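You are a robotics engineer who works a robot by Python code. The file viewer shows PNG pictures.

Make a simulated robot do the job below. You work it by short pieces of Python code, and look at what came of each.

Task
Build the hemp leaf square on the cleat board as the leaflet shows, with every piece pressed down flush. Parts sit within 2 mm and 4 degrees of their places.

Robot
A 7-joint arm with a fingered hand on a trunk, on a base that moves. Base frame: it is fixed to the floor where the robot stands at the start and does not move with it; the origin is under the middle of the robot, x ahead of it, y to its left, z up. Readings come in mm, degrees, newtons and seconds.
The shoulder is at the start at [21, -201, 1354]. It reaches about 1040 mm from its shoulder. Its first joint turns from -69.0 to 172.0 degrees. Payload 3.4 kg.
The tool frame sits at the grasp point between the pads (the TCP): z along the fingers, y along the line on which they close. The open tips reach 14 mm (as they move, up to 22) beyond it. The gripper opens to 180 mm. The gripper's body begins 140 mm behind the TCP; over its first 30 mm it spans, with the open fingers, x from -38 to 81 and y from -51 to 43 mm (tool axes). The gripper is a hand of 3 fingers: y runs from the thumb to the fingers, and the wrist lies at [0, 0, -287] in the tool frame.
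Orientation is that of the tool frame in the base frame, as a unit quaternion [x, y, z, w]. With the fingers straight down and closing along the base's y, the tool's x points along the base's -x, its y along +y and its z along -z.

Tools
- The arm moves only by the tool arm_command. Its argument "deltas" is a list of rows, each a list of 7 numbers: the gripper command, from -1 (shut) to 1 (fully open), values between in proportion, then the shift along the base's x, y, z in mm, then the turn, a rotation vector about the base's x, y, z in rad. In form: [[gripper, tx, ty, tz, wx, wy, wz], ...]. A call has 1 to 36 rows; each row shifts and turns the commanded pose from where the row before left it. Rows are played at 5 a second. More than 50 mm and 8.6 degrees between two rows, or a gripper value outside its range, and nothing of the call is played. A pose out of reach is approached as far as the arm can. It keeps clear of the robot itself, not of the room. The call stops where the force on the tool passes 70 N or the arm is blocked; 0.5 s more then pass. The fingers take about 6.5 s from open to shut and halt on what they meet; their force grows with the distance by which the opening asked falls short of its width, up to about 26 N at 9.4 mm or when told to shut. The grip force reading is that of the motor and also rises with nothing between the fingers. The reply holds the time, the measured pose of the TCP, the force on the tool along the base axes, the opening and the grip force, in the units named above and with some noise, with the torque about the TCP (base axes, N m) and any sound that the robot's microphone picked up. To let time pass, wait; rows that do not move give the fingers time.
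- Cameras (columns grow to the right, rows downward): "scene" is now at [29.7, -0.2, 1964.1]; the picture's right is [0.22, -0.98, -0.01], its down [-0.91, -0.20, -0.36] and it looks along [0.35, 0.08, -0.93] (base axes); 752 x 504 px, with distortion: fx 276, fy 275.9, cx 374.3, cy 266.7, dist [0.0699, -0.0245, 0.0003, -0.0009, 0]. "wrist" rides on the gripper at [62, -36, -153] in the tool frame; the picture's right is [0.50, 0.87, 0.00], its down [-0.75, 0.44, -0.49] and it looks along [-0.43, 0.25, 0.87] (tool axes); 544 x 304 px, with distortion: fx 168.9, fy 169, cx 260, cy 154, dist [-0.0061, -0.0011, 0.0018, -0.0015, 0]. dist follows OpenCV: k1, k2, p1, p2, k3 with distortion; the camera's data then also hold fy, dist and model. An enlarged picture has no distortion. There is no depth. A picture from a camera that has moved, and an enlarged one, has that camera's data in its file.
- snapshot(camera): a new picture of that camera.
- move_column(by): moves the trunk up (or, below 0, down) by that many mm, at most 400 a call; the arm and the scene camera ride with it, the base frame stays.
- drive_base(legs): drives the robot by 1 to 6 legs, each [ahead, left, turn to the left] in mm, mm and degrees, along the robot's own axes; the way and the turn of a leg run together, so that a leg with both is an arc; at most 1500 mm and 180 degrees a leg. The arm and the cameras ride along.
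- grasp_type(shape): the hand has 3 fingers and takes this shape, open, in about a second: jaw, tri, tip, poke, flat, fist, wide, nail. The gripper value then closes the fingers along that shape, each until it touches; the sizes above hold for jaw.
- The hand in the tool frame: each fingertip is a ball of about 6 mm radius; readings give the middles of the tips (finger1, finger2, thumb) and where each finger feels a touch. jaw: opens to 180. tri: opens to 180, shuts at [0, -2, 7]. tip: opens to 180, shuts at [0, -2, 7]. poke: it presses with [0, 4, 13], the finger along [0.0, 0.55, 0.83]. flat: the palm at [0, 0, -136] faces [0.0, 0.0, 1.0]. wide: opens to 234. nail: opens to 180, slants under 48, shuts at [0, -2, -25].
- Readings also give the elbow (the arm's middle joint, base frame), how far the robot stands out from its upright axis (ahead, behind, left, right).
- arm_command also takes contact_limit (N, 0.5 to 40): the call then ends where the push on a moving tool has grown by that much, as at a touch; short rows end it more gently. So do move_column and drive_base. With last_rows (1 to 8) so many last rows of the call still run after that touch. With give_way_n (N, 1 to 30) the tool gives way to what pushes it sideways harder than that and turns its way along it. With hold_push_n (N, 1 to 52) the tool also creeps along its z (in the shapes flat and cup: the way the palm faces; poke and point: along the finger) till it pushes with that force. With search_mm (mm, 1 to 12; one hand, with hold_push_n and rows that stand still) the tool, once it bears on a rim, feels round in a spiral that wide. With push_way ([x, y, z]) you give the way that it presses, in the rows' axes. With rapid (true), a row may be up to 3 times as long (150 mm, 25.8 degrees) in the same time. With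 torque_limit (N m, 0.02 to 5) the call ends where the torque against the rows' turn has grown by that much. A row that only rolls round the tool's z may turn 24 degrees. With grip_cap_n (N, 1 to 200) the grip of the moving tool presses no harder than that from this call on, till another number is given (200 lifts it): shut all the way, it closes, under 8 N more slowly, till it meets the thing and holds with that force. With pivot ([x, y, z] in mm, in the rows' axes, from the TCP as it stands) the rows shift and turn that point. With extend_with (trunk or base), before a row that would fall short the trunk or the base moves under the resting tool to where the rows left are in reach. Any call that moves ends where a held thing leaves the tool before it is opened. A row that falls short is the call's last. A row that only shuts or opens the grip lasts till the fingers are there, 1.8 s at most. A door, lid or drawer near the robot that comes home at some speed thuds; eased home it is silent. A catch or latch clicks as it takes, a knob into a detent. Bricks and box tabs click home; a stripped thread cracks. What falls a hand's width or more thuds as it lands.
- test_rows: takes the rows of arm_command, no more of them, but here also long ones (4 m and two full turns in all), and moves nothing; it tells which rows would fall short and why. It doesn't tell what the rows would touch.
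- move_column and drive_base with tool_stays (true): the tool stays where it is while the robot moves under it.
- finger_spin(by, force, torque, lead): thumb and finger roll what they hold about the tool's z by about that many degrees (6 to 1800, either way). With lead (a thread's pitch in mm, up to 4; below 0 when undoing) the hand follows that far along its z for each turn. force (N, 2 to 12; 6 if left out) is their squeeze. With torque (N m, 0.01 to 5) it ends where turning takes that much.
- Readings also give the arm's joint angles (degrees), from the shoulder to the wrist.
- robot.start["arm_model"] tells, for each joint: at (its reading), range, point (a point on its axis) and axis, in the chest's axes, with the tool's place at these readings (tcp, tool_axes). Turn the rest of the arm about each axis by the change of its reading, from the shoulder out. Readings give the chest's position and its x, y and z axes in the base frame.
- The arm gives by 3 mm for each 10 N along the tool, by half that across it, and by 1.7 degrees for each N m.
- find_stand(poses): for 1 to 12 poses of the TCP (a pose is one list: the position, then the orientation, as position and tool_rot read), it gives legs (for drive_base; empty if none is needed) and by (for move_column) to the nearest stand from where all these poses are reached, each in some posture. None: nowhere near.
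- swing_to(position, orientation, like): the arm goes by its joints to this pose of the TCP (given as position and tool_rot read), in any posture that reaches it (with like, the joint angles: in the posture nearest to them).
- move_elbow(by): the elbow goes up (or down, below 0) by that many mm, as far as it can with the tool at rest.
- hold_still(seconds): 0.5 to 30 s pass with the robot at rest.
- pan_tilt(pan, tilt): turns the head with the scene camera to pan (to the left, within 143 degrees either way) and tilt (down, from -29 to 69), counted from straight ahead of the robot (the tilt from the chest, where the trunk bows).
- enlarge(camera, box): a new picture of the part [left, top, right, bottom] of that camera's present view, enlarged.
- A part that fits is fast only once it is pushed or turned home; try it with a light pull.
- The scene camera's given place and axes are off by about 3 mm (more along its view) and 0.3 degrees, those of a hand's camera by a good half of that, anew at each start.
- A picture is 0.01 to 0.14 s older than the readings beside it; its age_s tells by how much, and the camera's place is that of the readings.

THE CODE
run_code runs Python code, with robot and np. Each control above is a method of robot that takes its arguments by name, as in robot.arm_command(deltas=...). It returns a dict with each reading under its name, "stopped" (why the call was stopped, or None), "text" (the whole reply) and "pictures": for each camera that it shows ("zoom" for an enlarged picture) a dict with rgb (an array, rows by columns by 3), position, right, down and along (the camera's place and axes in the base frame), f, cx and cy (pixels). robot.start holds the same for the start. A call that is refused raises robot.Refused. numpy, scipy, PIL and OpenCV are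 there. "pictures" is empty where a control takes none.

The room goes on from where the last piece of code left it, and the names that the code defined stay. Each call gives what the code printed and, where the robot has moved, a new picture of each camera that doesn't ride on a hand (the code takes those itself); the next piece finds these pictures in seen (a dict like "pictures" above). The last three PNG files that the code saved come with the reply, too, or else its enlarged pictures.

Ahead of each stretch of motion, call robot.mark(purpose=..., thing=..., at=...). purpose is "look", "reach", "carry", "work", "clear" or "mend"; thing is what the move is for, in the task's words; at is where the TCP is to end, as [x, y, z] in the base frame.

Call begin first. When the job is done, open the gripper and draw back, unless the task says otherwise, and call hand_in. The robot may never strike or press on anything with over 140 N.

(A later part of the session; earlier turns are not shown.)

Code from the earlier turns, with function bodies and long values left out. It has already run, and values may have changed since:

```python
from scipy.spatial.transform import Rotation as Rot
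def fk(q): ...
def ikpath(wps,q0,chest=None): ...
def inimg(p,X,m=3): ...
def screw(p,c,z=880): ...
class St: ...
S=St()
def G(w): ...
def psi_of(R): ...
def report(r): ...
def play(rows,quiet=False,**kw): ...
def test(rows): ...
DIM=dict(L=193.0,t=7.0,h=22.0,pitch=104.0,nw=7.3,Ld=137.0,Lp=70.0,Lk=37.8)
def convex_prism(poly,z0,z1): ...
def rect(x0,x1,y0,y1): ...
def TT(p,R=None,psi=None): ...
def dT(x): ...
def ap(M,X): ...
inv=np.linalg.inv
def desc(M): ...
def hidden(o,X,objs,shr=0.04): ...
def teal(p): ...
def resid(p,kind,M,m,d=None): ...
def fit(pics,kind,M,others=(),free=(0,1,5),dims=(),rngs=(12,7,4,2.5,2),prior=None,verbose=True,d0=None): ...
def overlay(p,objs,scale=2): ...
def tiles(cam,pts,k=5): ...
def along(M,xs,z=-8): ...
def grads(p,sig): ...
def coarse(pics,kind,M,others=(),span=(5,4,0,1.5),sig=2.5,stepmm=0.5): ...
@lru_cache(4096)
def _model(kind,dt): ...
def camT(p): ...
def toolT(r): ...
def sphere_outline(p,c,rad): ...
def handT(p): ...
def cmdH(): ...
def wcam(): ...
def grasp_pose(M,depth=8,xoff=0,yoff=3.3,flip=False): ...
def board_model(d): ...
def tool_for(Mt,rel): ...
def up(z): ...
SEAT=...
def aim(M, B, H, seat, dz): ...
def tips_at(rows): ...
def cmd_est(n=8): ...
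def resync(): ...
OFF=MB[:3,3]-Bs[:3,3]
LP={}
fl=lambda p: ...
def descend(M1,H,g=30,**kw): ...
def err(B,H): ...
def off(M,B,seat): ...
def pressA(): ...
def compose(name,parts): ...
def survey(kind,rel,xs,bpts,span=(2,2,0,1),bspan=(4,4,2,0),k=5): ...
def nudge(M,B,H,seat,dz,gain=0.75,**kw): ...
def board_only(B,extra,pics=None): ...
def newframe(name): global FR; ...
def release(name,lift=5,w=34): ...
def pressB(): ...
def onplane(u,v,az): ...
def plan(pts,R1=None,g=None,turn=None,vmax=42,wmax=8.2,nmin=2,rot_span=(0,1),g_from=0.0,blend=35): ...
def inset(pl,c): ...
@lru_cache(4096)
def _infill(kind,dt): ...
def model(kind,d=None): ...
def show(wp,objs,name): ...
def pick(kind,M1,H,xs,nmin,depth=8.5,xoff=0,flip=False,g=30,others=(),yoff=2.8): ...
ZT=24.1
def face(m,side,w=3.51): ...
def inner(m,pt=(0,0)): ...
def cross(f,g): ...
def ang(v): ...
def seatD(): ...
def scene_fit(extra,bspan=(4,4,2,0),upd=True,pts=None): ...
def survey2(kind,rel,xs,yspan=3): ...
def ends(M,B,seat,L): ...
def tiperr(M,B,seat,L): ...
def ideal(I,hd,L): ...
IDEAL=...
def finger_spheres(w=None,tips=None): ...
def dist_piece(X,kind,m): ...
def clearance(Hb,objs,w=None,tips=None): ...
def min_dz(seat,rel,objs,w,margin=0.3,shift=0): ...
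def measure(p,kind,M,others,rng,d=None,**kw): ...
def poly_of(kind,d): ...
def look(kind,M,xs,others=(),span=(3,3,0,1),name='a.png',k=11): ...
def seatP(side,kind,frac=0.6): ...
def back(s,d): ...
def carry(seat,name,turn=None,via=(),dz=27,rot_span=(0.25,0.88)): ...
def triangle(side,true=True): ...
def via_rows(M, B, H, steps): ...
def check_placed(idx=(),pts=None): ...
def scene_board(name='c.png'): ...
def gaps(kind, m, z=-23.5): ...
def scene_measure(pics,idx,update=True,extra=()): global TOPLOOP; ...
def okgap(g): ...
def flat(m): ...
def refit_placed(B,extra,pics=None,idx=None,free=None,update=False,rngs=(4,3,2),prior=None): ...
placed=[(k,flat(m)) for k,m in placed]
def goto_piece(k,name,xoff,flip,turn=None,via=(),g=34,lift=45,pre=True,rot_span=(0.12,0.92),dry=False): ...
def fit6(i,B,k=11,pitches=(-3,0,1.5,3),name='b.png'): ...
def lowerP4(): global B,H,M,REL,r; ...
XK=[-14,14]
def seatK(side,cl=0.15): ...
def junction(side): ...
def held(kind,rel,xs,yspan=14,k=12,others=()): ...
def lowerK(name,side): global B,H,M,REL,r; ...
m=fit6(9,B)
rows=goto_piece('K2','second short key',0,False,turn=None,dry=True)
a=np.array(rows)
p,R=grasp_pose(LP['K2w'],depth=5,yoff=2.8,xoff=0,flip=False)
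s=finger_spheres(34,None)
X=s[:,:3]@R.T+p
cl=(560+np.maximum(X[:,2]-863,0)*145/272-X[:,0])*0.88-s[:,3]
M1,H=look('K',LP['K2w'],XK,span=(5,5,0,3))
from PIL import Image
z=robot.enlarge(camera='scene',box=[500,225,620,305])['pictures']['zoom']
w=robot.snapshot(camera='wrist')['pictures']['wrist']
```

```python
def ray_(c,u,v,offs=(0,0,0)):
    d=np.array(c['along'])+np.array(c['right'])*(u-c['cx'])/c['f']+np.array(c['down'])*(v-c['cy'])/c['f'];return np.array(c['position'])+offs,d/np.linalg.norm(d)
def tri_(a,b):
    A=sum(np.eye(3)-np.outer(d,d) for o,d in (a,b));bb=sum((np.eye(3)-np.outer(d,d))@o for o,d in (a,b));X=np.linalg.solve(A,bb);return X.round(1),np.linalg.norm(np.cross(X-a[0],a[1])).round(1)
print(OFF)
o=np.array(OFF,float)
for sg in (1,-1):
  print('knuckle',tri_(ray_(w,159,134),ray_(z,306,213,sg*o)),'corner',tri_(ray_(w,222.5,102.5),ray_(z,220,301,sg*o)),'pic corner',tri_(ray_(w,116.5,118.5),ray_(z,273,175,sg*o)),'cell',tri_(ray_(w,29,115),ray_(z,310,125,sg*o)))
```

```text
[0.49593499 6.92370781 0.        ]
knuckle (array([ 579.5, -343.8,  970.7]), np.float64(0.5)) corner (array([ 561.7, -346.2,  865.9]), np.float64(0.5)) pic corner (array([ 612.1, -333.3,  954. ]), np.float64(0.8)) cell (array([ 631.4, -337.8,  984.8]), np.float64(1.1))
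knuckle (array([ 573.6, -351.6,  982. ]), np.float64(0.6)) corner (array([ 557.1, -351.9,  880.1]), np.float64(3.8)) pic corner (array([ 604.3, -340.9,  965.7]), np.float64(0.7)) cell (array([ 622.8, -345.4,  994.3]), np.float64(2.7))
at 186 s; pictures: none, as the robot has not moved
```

```python
REL=pick('K',M1,H,XK,90,depth=5.5,xoff=0,flip=False,g=28)
s=junction('FR');print(desc(s))
for i in (7,8): print(desc(placed[i][1]))
print({k:desc(v) for k,v in IDEAL.items()})
```

```text
K [ 514.05 -338.92  883.76] yaw -95.93 pitch 0.00 roll 0.00 {} n 202 med 0.06 inl 1.00 sd [0.04 0.02 0.12 0.04]
rel [-0.28  2.65 -2.77] yaw 0.36 pitch -0.02 roll -0.00 hand z 886.5
t 188.9 stopped None | pos [512.9, -336.2, 887.5] cmd [ 511.9 -336.6  887.1] psi -96.2 dR [ 0.08 -0.09  0.18]
   F [-0.2, 0.2, -0.1] T [0.04, 0.01, 0.01] w 10.1 gf 25.8 tips [[3.8, 3.4, 6.5], [-3.1, 4.4, 5.9], [0.6, -10.3, 4.6]]
   {'mean force': [0.1, -0.11, -0.1], 'touch': [None, None, [0.1, -7.4, 5.5]], 'joint angles': [76.2, 69.7, -98.5, 68.4, -86.8, 67.9, 4.8], "joints allow a turn about the tool's z of": [170.0, -170.0]}
K [ 514.03 -339.01  886.23] yaw -96.35 pitch 0.38 roll 2.46 {} n 99 med 0.03 inl 1.00 sd [0.06 0.04 0.14 0.06 0.13 0.05]
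held [-0.27  2.75 -0.2 ] yaw -0.04 pitch 0.34 roll 2.44 score 29
gap 139.68
key slack 0.41
FR leaf ends from key end [array([1.47, 0.98]), array([-0.73,  0.59])] {'1A': 0.11, '2B': 0.11, '7PL': -0.68, '8PR': 0.21}
[ 35.41 -35.33  24.1 ] yaw -45.03 pitch 0.00 roll 0.00
[36.24 11.13 24.1 ] yaw 69.11 pitch 0.00 roll 0.00
[-10.91 -34.89  24.1 ] yaw -156.65 pitch 0.00 roll 0.00
{'P1': '[35.57 11.23 24.1 ] yaw 67.50 pitch 0.00 roll 0.00', 'P4': '[-11.23 -35.57  24.1 ] yaw -157.50 pitch 0.00 roll 0.00', 'P2': '[-35.57 -11.23  24.1 ] yaw -112.50 pitch 0.00 roll 0.00', 'P3': '[11.23 35.57 24.1 ] yaw 22.50 pitch 0.00 roll 0.00', 'KFR': '[ 35.57 -35.57  24.1 ] yaw -45.00 pitch 0.00 roll 0.00', 'KNL': '[-35.57  35.57  24.1 ] yaw 135.00 pitch 0.00 roll 0.00', 'D': '[ 0.   0.  24.1] yaw -135.00 pitch 0.00 roll 0.00'}
at 189 s; pictures: scene, b.png
```

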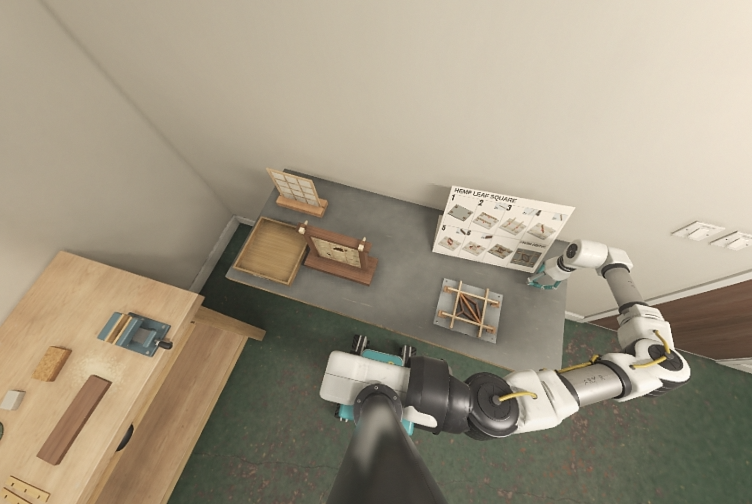

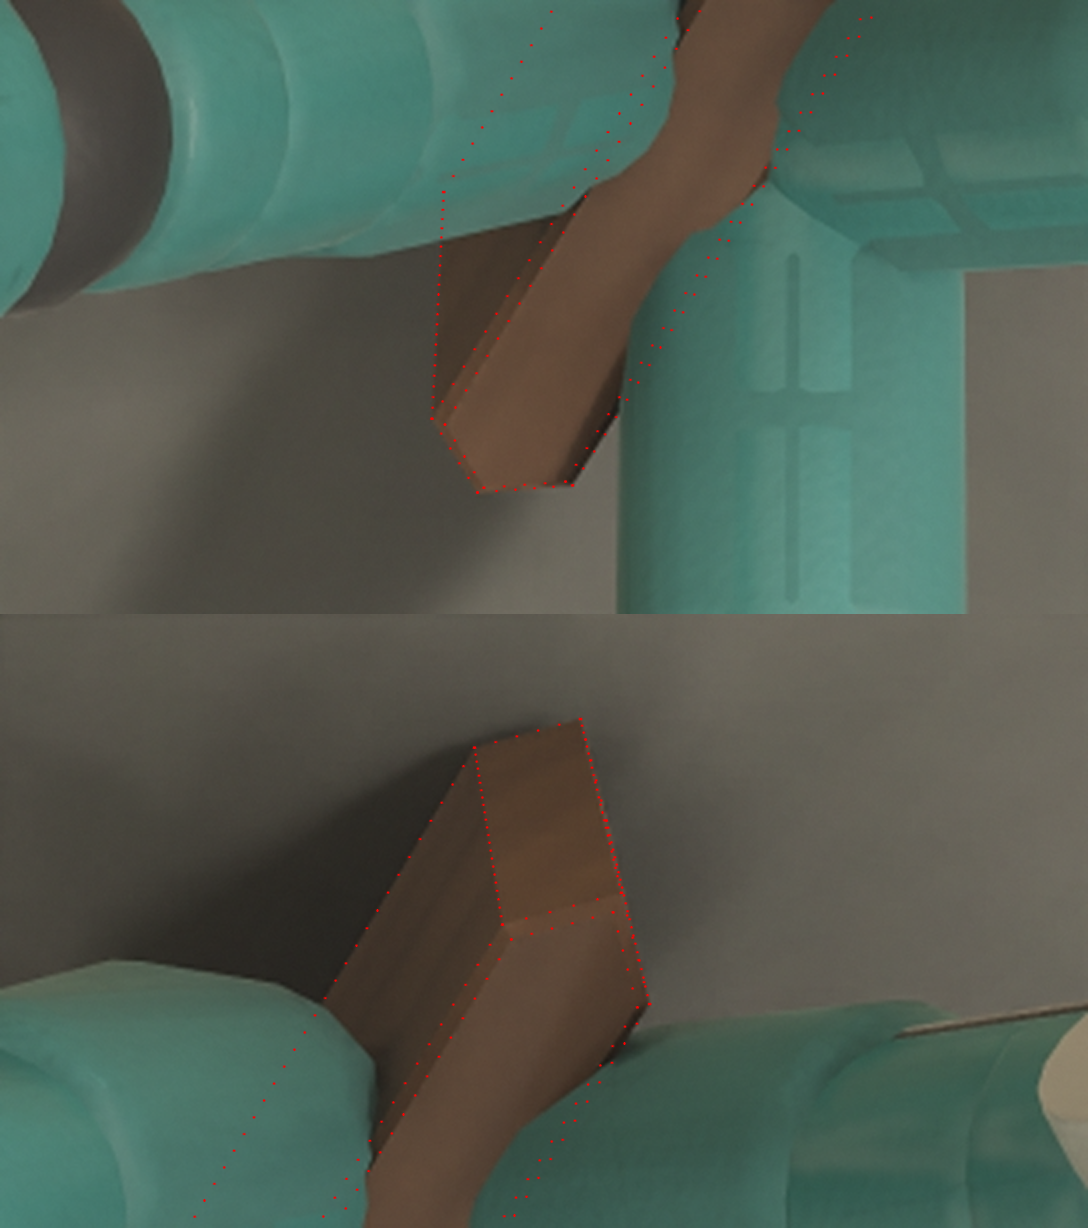

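```python
SEAT['K2']=seatK('FR')
def pitched(seat,dx,th,dy=0):
    A=np.eye(4);A[:3,:3]=Rot.from_euler('y',th,degrees=True).as_matrix();A[:3,3]=[dx,dy,-23.5]
    return seat@A@up(23.5)
e1=pitched(SEAT['K2'],1.6,-6)
r=carry(e1,'second short key',dz=28.5)
M,B,H=survey2('K',REL,XK);s=junction('FR');ends(M,B,s,DIM['Lk']);REL=inv(H)@M;print(gaps('K',inv(B)@M))
```

```text
gap 139.68
key slack 0.41
t 191.8 stopped None | pos [380.9, -137.2, 926.4] cmd [ 380.2 -139.3  924.8] psi -50.1 dR [ 0.18 -0.07  0.13]
   F [0.6, 0.1, 0.5] T [-0.03, -0.01, 0.03] w 10.1 gf 26.1 tips [[3.8, 3.4, 6.5], [-3.1, 4.4, 5.9], [0.6, -10.3, 4.6]]
   {'touch': [None, None, [-0.3, -7.4, 5.0]], 'joint angles': [81.2, 73.7, -101.0, 117.4, -108.0, 77.0, 7.5], "joints allow a turn about the tool's z of": [160.0, -180.0]}
K [ 383.61 -138.36  926.22] yaw -49.84 pitch -6.38 roll 0.35 {} n 105 med 0.08 inl 1.00 sd [0.05 0.04 0.14 0.08 0.12 0.04]
held [-0.16  2.81 -0.05] yaw 0.29 pitch -0.26 roll 2.71 score 35
board [ 351.14 -102.4   872.29] yaw -5.27 pitch -0.08 roll -0.02 {} n 291 med 0.13 inl 0.96 sd [0.02 0.02 0.03 0.02 0.02 0.01]
0A -53.10 0.46 -90.01 n151 | 1A 52.62 0.43 -90.00 n270 | 2B -0.24 -52.50 -0.01 n191 | 3B -0.26 53.42 -0.03 n183 | 4D -0.88 -0.13 -135.15 n131 | 5PR 11.55 35.97 22.92 n70 | 6PL -35.44 -10.85 -113.32 n87 | 7PL 36.24 11.13 69.11 n0 | 8PR -12.18 -35.39 -156.57 n12 | 9K -34.91 35.39 135.45 n20
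actual-cmd [-0.73  0.71  2.24] [0.27 0.12 0.11]
gap 139.71
key slack 0.42
FR leaf ends from key end [array([1.49, 0.96]), array([-0.7 ,  0.58])] {'1A': 0.11, '2B': 0.11, '7PL': -0.71, '8PR': 0.2}
off [-1.52  1.95 29.77  0.31 -6.3   0.44] 
 bottom front [0.94 2.25 8.52] back [1.17 1.95 4.3 ]
{'1A': -2.15, '2B': 0.98, '7PL': -0.8, '8PR': 2.29}
at 192 s; pictures: scene, b.png, a.png
```

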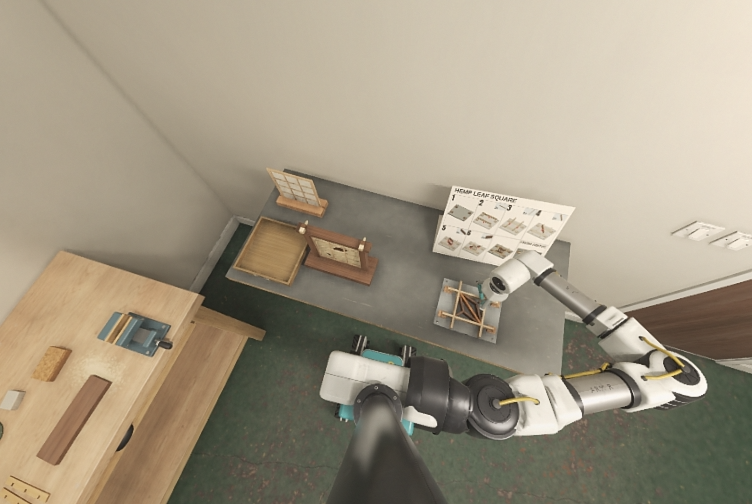

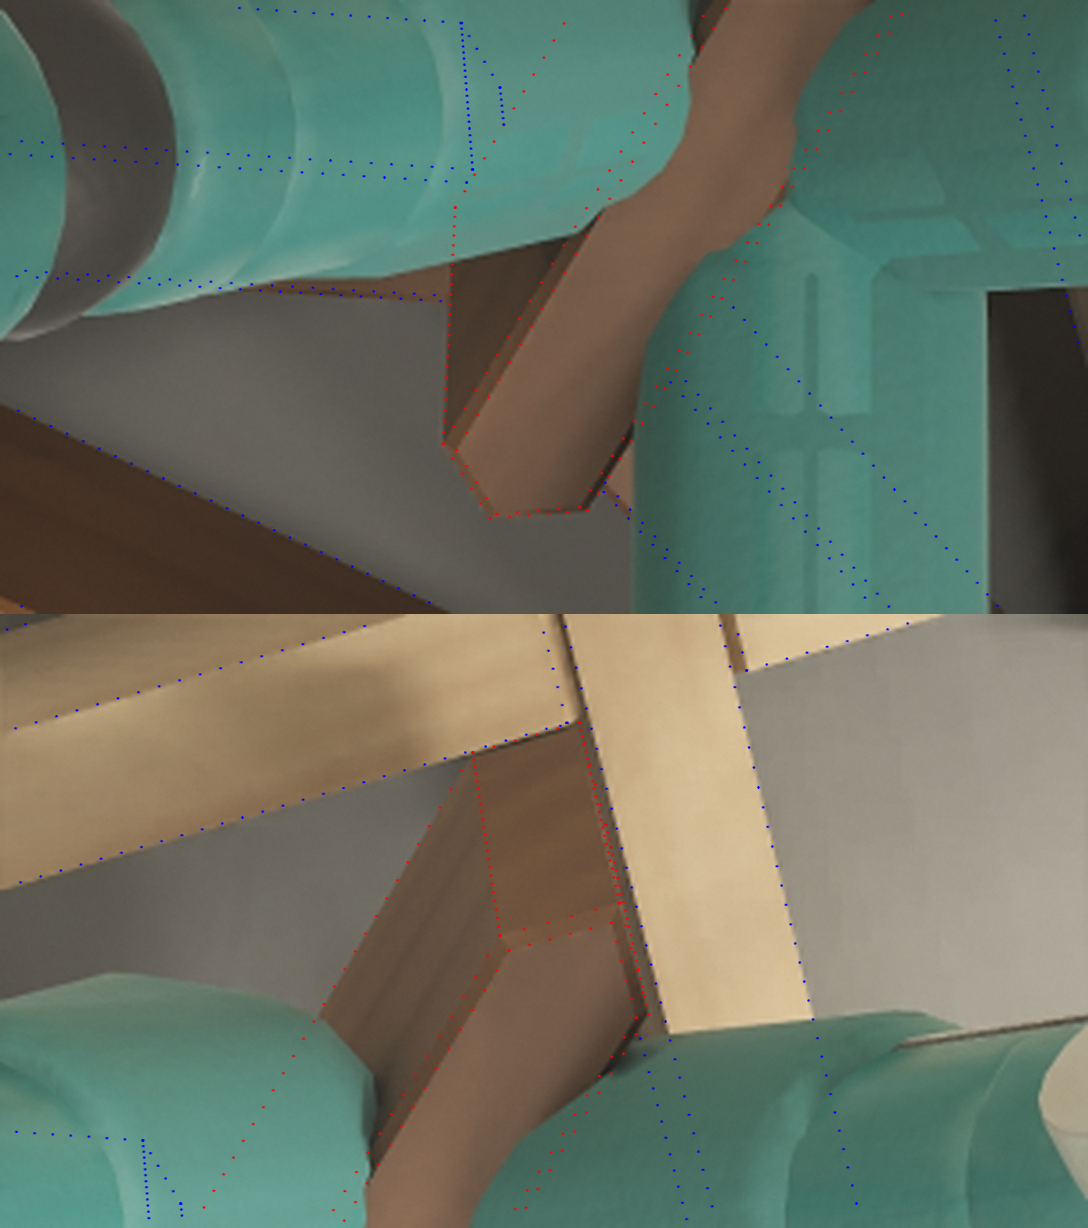

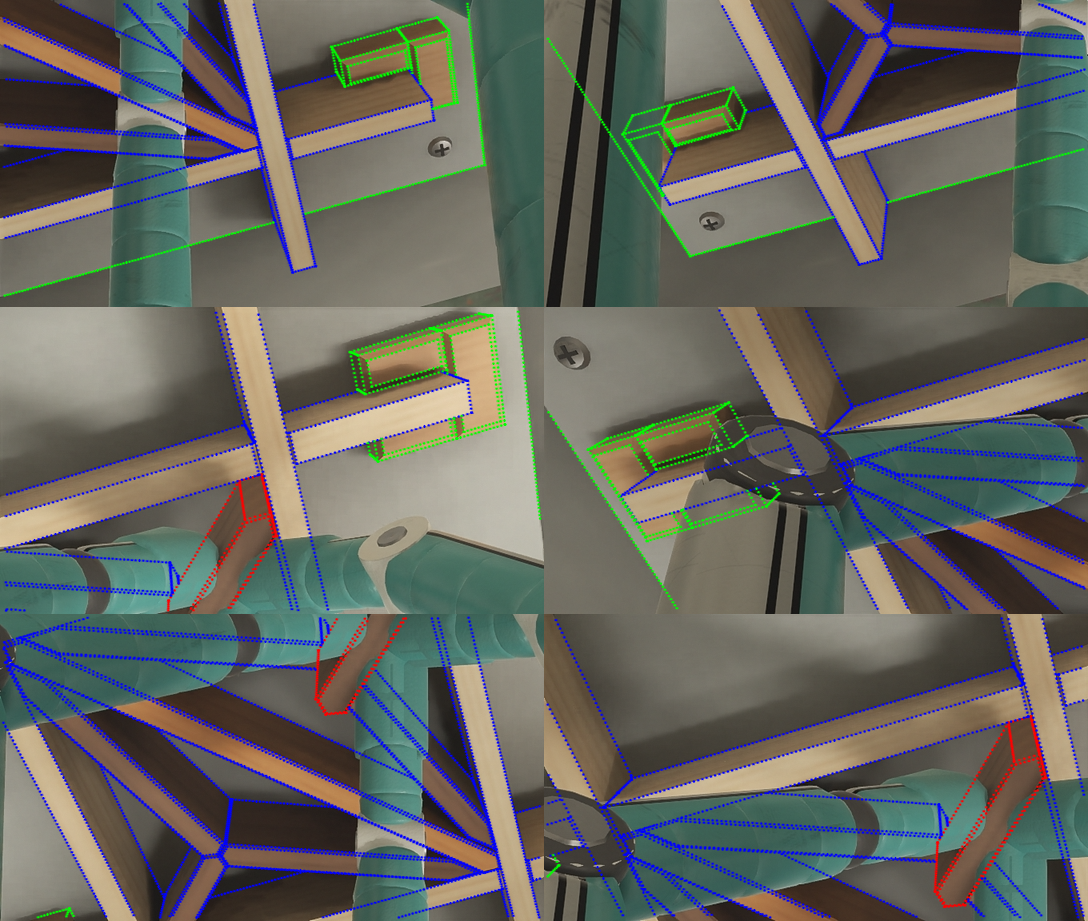

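```python
e1=pitched(SEAT['K2'],2.1,-6.3,dy=0.0)
n=nudge(M,B,H,e1,26.6,0.9);print(np.round(n,3))
robot.mark(purpose='carry',thing='second short key',at=fl(S.p+[0,0,-16]))
r=play([n,[-1,0,0,-1.3,0,0,0],[-1,0,0,-1.6,0,0,0]],contact_limit=3)
if r['stopped']: resync()
M,B,H=survey2('K',REL,XK);s=junction('FR');ends(M,B,s,DIM['Lk']);REL=inv(H)@M;print(gaps('K',inv(B)@M))
```

```text
[-1.000e+00 -7.630e-01 -1.859e+00 -3.296e+00 -3.000e-03  4.000e-03
 -8.000e-03]
t 192.8 stopped None | pos [379.9, -139.6, 919.5] cmd [ 379.5 -141.2  918.6] psi -50.5 dR [0.1  0.19 0.18]
   F [0.1, 0.5, 0.3] T [0.0, -0.01, 0.0] w 10.1 gf 25.9 tips [[3.8, 3.4, 6.5], [-3.1, 4.4, 5.9], [0.6, -10.3, 4.6]]
   {'touch': [None, None, [0.1, -6.9, 5.0]], 'joint angles': [80.5, 73.5, -101.2, 116.8, -108.3, 76.7, 7.6], "joints allow a turn about the tool's z of": [160.0, -180.0]}
K [ 381.58 -140.73  920.2 ] yaw -50.40 pitch -5.65 roll -0.00 {} n 105 med 0.03 inl 1.00 sd [0.05 0.04 0.14 0.06 0.13 0.04]
held [-0.28  2.74 -0.51] yaw 0.15 pitch 0.39 roll 2.74 score 36
board [ 350.85 -101.76  873.21] yaw -5.34 pitch -0.12 roll 0.05 {} n 375 med 0.15 inl 0.93 sd [0.01 0.02 0.03 0.02 0.02 0.01]
0A -53.08 0.43 -90.00 n195 | 1A 52.62 0.41 -90.01 n278 | 2B -0.22 -52.52 -0.01 n225 | 3B -0.26 53.39 -0.03 n231 | 4D -0.82 -0.09 -135.15 n239 | 5PR 11.58 35.96 22.93 n120 | 6PL -35.41 -10.85 -113.31 n128 | 7PL 36.24 11.13 69.11 n0 | 8PR -11.93 -35.00 -155.73 n25 | 9K -34.88 35.36 135.47 n33
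actual-cmd [-1.52 -0.31  2.  ] [0.19 0.31 0.2 ]
gap 139.68
key slack 0.41
FR leaf ends from key end [array([1.49, 0.98]), array([-0.71,  0.59])] {'1A': 0.11, '2B': 0.11, '7PL': -0.7, '8PR': 0.2}
off [-0.35 -1.17 22.84 -0.13 -5.6  -0.03] 
 bottom front [ 1.85 -1.24  1.33] back [ 2.03 -1.21 -2.42]
{'1A': -0.34, '2B': -2.08, '7PL': 1.66, '8PR': 1.21}
at 193 s; pictures: scene, b.png, a.png
```

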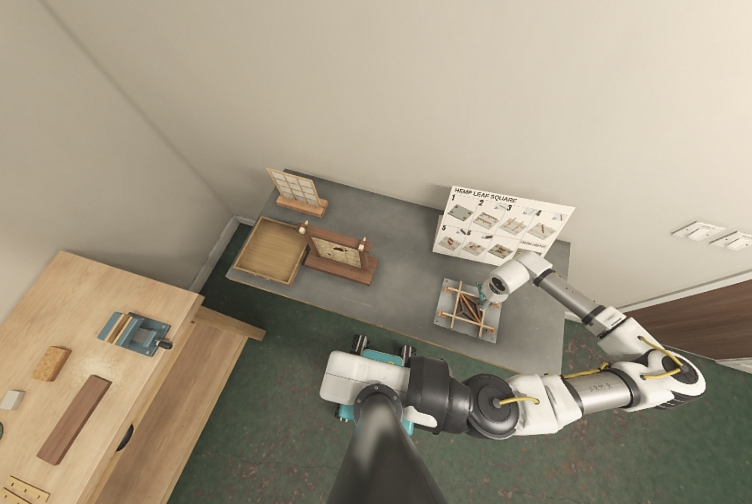

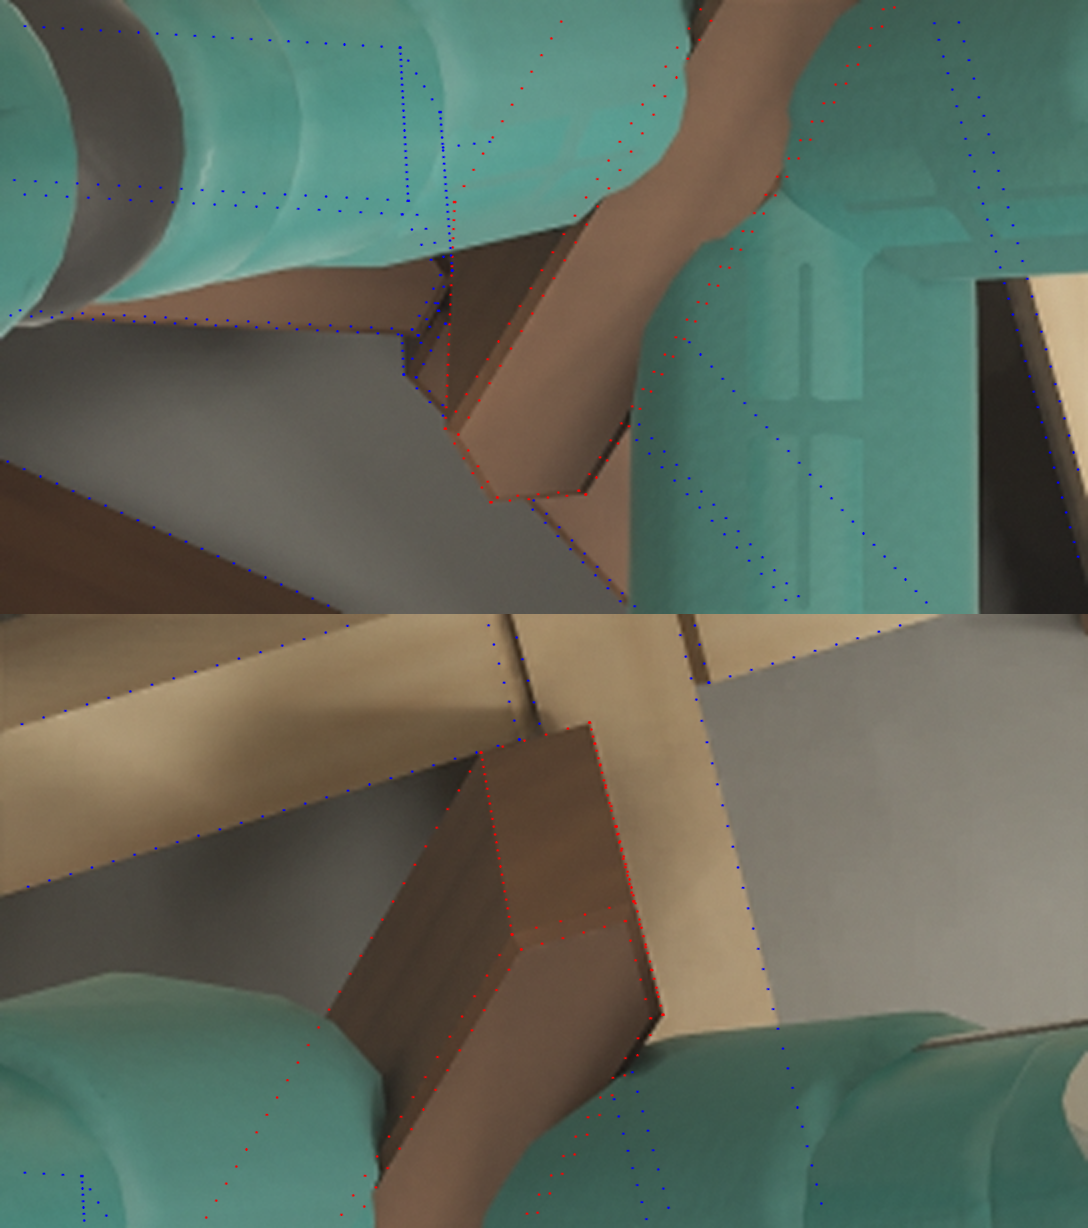

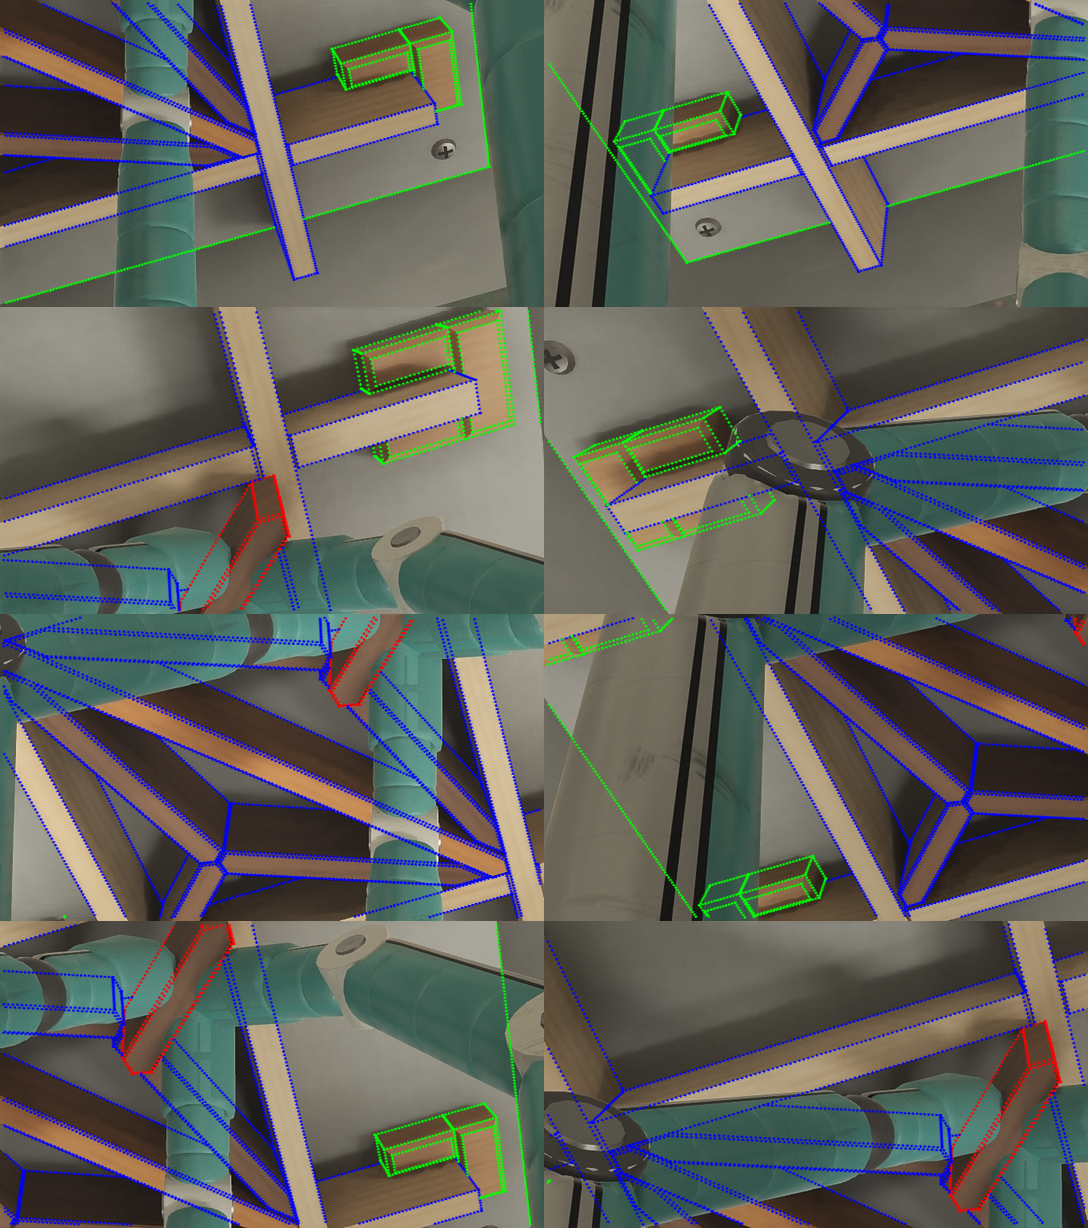

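```python
e2=pitched(SEAT['K2'],-0.35,-5.0,dy=0.0)
n=nudge(M,B,H,e2,23.0,0.85);print(np.round(n,3))
robot.mark(purpose='work',thing='ease the leaves in with the second short key',at=fl(S.p+np.array(n[1:4])))
h=[-1]+[x/2 for x in n[1:]]
r=play([h,h],contact_limit=5)
if r['stopped']: resync()
M,B,H=survey2('K',REL,XK);s=junction('FR');ends(M,B,s,DIM['Lk']);REL=inv(H)@M;print(gaps('K',inv(B)@M))
```

```text
[-1.    -0.333  1.949  0.061  0.008  0.004  0.   ]
t 193.7 stopped None | pos [379.9, -138.8, 919.5] cmd [ 379.1 -139.2  918.7] psi -50.5 dR [ 0.25 -0.09  0.12]
   F [0.9, 0.7, 0.2] T [-0.02, 0.03, 0.01] w 10.1 gf 26.1 tips [[3.8, 3.4, 6.5], [-3.1, 4.4, 5.9], [0.6, -10.3, 4.6]]
   {'touch': [None, None, [0.2, -7.3, 5.4]], 'joint angles': [80.4, 73.5, -101.2, 116.5, -107.9, 76.3, 7.2], "joints allow a turn about the tool's z of": [160.0, -180.0]}
K [ 382.23 -138.14  919.25] yaw -50.31 pitch -5.12 roll 0.20 {} n 106 med 0.03 inl 0.97 sd [0.05 0.04 0.14 0.07 0.12 0.04]
held [-0.3   2.72 -0.54] yaw 0.16 pitch 0.41 roll 2.76 score 34
board [ 350.89 -100.99  872.83] yaw -5.28 pitch -0.05 roll 0.03 {} n 354 med 0.12 inl 0.93 sd [0.02 0.02 0.03 0.02 0.01 0.01]
0A -53.11 0.42 -90.01 n197 | 1A 52.62 0.42 -90.00 n275 | 2B -0.27 -52.51 -0.01 n235 | 3B -0.39 53.40 -0.02 n230 | 4D -0.94 -0.18 -135.13 n239 | 5PR 11.55 35.96 22.93 n120 | 6PL -35.26 -10.44 -113.32 n138 | 7PL 36.24 11.13 69.11 n0 | 8PR -12.26 -35.42 -156.58 n19 | 9K -34.92 35.39 135.55 n30
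actual-cmd [-0.66 -0.5   1.42] [0.25 0.18 0.21]
gap 139.72
key slack 0.42
FR leaf ends from key end [array([1.49, 0.98]), array([-0.7 ,  0.59])] {'1A': 0.11, '2B': 0.11, '7PL': -0.7, '8PR': 0.2}
off [-1.390e+00  3.400e-01  2.231e+01  1.500e-01 -5.110e+00 -2.000e-02] 
 bottom front [0.62 0.39 0.61] back [ 0.78  0.4  -2.81]
{'1A': -0.62, '2B': -0.07, '7PL': -0.28, '8PR': 1.06}
at 194 s; pictures: scene, b.png, a.png
```

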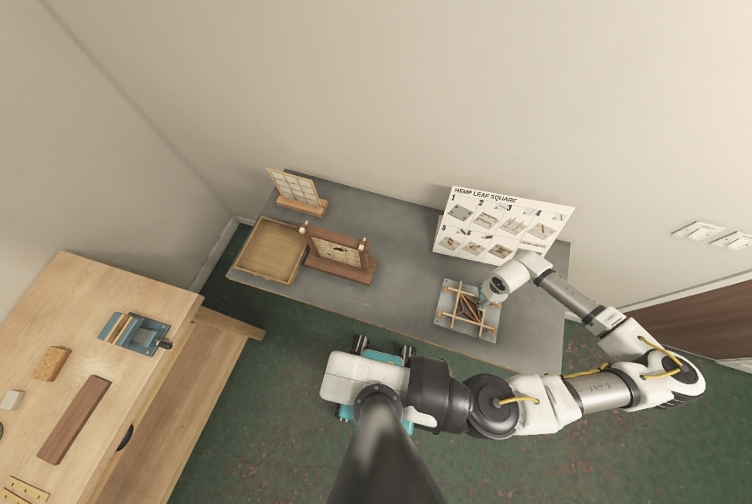

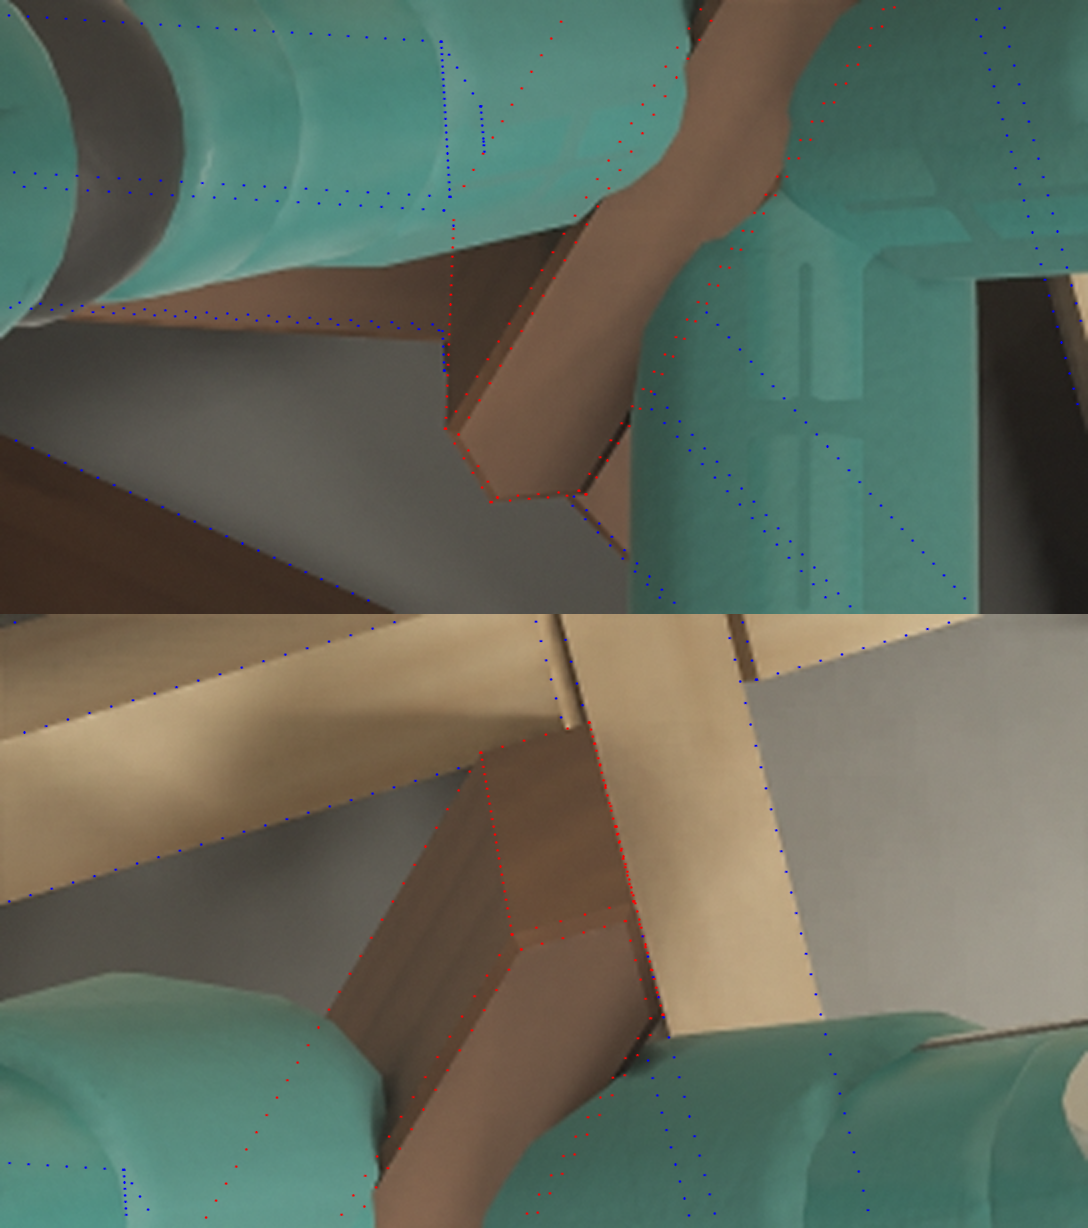

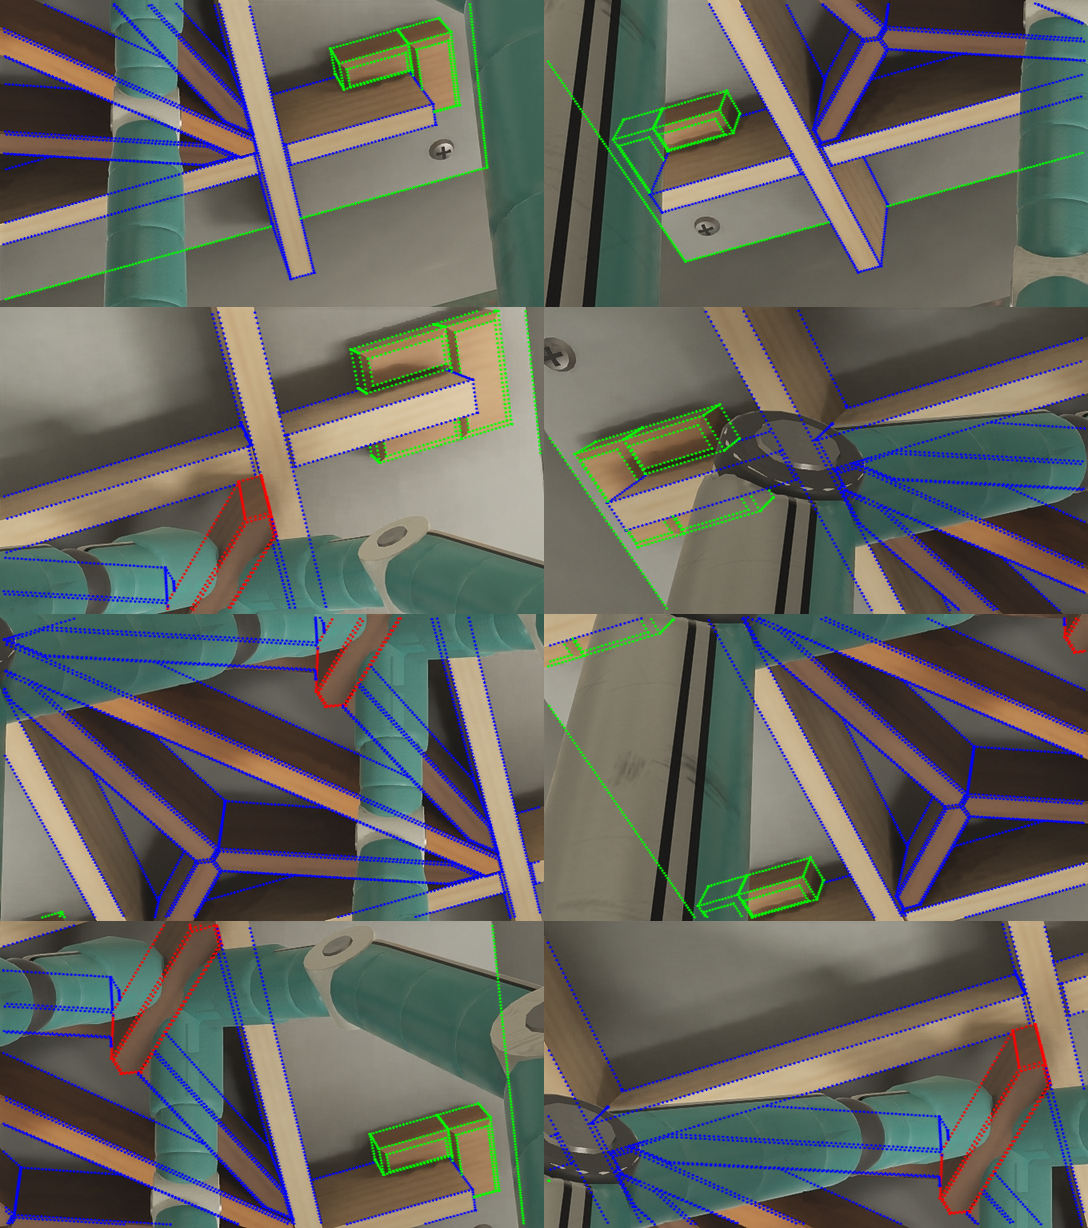

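```python
way=[(pitched(SEAT['K2'],-0.35,-4.5,-0.05),22.7),(pitched(SEAT['K2'],-0.3,-2.5,-0.05),21.9),(pitched(SEAT['K2'],-0.2,-0.7,0),20.8),(pitched(SEAT['K2'],-0.1,0,0),19),(pitched(SEAT['K2'],-0.1,0,0),16.2),(pitched(SEAT['K2'],-0.1,0,0),13.5)]
rows=[];p0=S.p.copy();R0=S.R.copy()
for e,dz in way:
    p,R=aim(M,B,H,e,dz);rows.append([-1,*(p-p0),*Rot.from_matrix(R@R0.T).as_rotvec()]);p0,R0=p,R
print(np.round(rows,3))
h=up(13.5)@way[-1][0]@inv(REL);print('clear',clearance(h,placed,tips=[[3.8, 3.4, 6.5], [-3.1, 4.4, 5.9], [0.6, -10.3, 4.6]]).round(1),clearance(h,placed,16).round(1))
robot.mark(purpose='work',thing='push second short key into its place',at=fl(p0))
r=play(rows,contact_limit=6)
if r['stopped']: resync()
M,B,H=survey2('K',REL,XK);s=junction('FR');ends(M,B,s,DIM['Lk']);REL=inv(H)@M;print(gaps('K',inv(B)@M))
print([(w,clearance(inv(B)@H,placed,w).round(1)) for w in (14,16,20)])
```

```text
[[-1.000e+00 -8.000e-01  3.410e-01  3.240e-01  7.000e-03  9.000e-03
  -0.000e+00]
 [-1.000e+00  5.710e-01 -6.870e-01 -7.580e-01  2.700e-02  2.200e-02
   0.000e+00]
 [-1.000e+00  5.880e-01 -6.290e-01 -1.087e+00  2.400e-02  2.000e-02
   0.000e+00]
 [-1.000e+00  2.540e-01 -3.030e-01 -1.802e+00  9.000e-03  8.000e-03
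   0.000e+00]
 [-1.000e+00  3.000e-03  1.000e-03 -2.800e+00  0.000e+00  0.000e+00
   0.000e+00]
 [-1.000e+00  2.000e-03  1.000e-03 -2.700e+00  0.000e+00  0.000e+00
   0.000e+00]]
clear [3.7 7.1 5.6] [1.  4.1 1.9]
t 195.5 stopped None | pos [382.3, -139.4, 909.5] cmd [ 379.7 -140.5  909.9] psi -50.4 dR [0.15 0.1  0.24]
   F [0.1, -0.2, 0.0] T [-0.01, -0.01, -0.01] w 10.1 gf 26.1 tips [[3.8, 3.4, 6.5], [-3.1, 4.4, 5.9], [0.6, -10.3, 4.6]]
   {'touch': [None, None, [-0.4, -6.5, 4.3]], 'joint angles': [79.0, 73.5, -100.9, 111.7, -102.3, 74.2, 1.1], "joints allow a turn about the tool's z of": [170.0, -170.0]}
K [ 383.03 -138.53  910.23] yaw -50.29 pitch -0.05 roll -0.00 {} n 96 med 0.03 inl 1.00 sd [0.06 0.04 0.16 0.07 0.15 0.05]
held [-0.36  2.67 -0.58] yaw 0.19 pitch 0.44 roll 2.80 score 36
board [ 350.73 -100.52  873.12] yaw -5.33 pitch -0.06 roll 0.05 {} n 351 med 0.15 inl 0.88 sd [0.02 0.02 0.03 0.02 0.01 0.01]
0A -52.97 0.40 -89.95 n195 | 1A 52.86 0.39 -89.89 n258 | 2B 0.00 -52.55 0.01 n101 | 3B -0.18 53.37 -0.01 n229 | 4D -0.83 -0.12 -135.05 n260 | 5PR 11.18 35.86 22.93 n114 | 6PL -35.15 -10.54 -113.08 n142 | 7PL 36.24 11.13 69.11 n0 | 8PR -11.65 -35.00 -156.56 n67 | 9K -35.01 35.40 135.45 n25
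actual-cmd [-0.16 -0.1   0.96] [0.13 0.22 0.24]
gap 139.71
key slack 0.50
FR leaf ends from key end [array([1.24, 0.8 ]), array([-1.46, -0.17])] {'1A': 0.1, '2B': 0.1, '7PL': -0.59, '8PR': 1.24}
off [-0.37  0.38 13.   -0.08 -0.04 -0.03] 
 bottom front [ -0.36   0.34 -10.49] back [ -0.36   0.36 -10.51]
{'1A': 0.11, '2B': 0.6, '7PL': -1.09, '8PR': 1.14}
[(14, array([0.6, 4.2, 1.9])), (16, array([0.6, 3.8, 1.4])), (20, array([0.7, 2.9, 0.5]))]
at 195 s; pictures: scene, b.png, a.png
```

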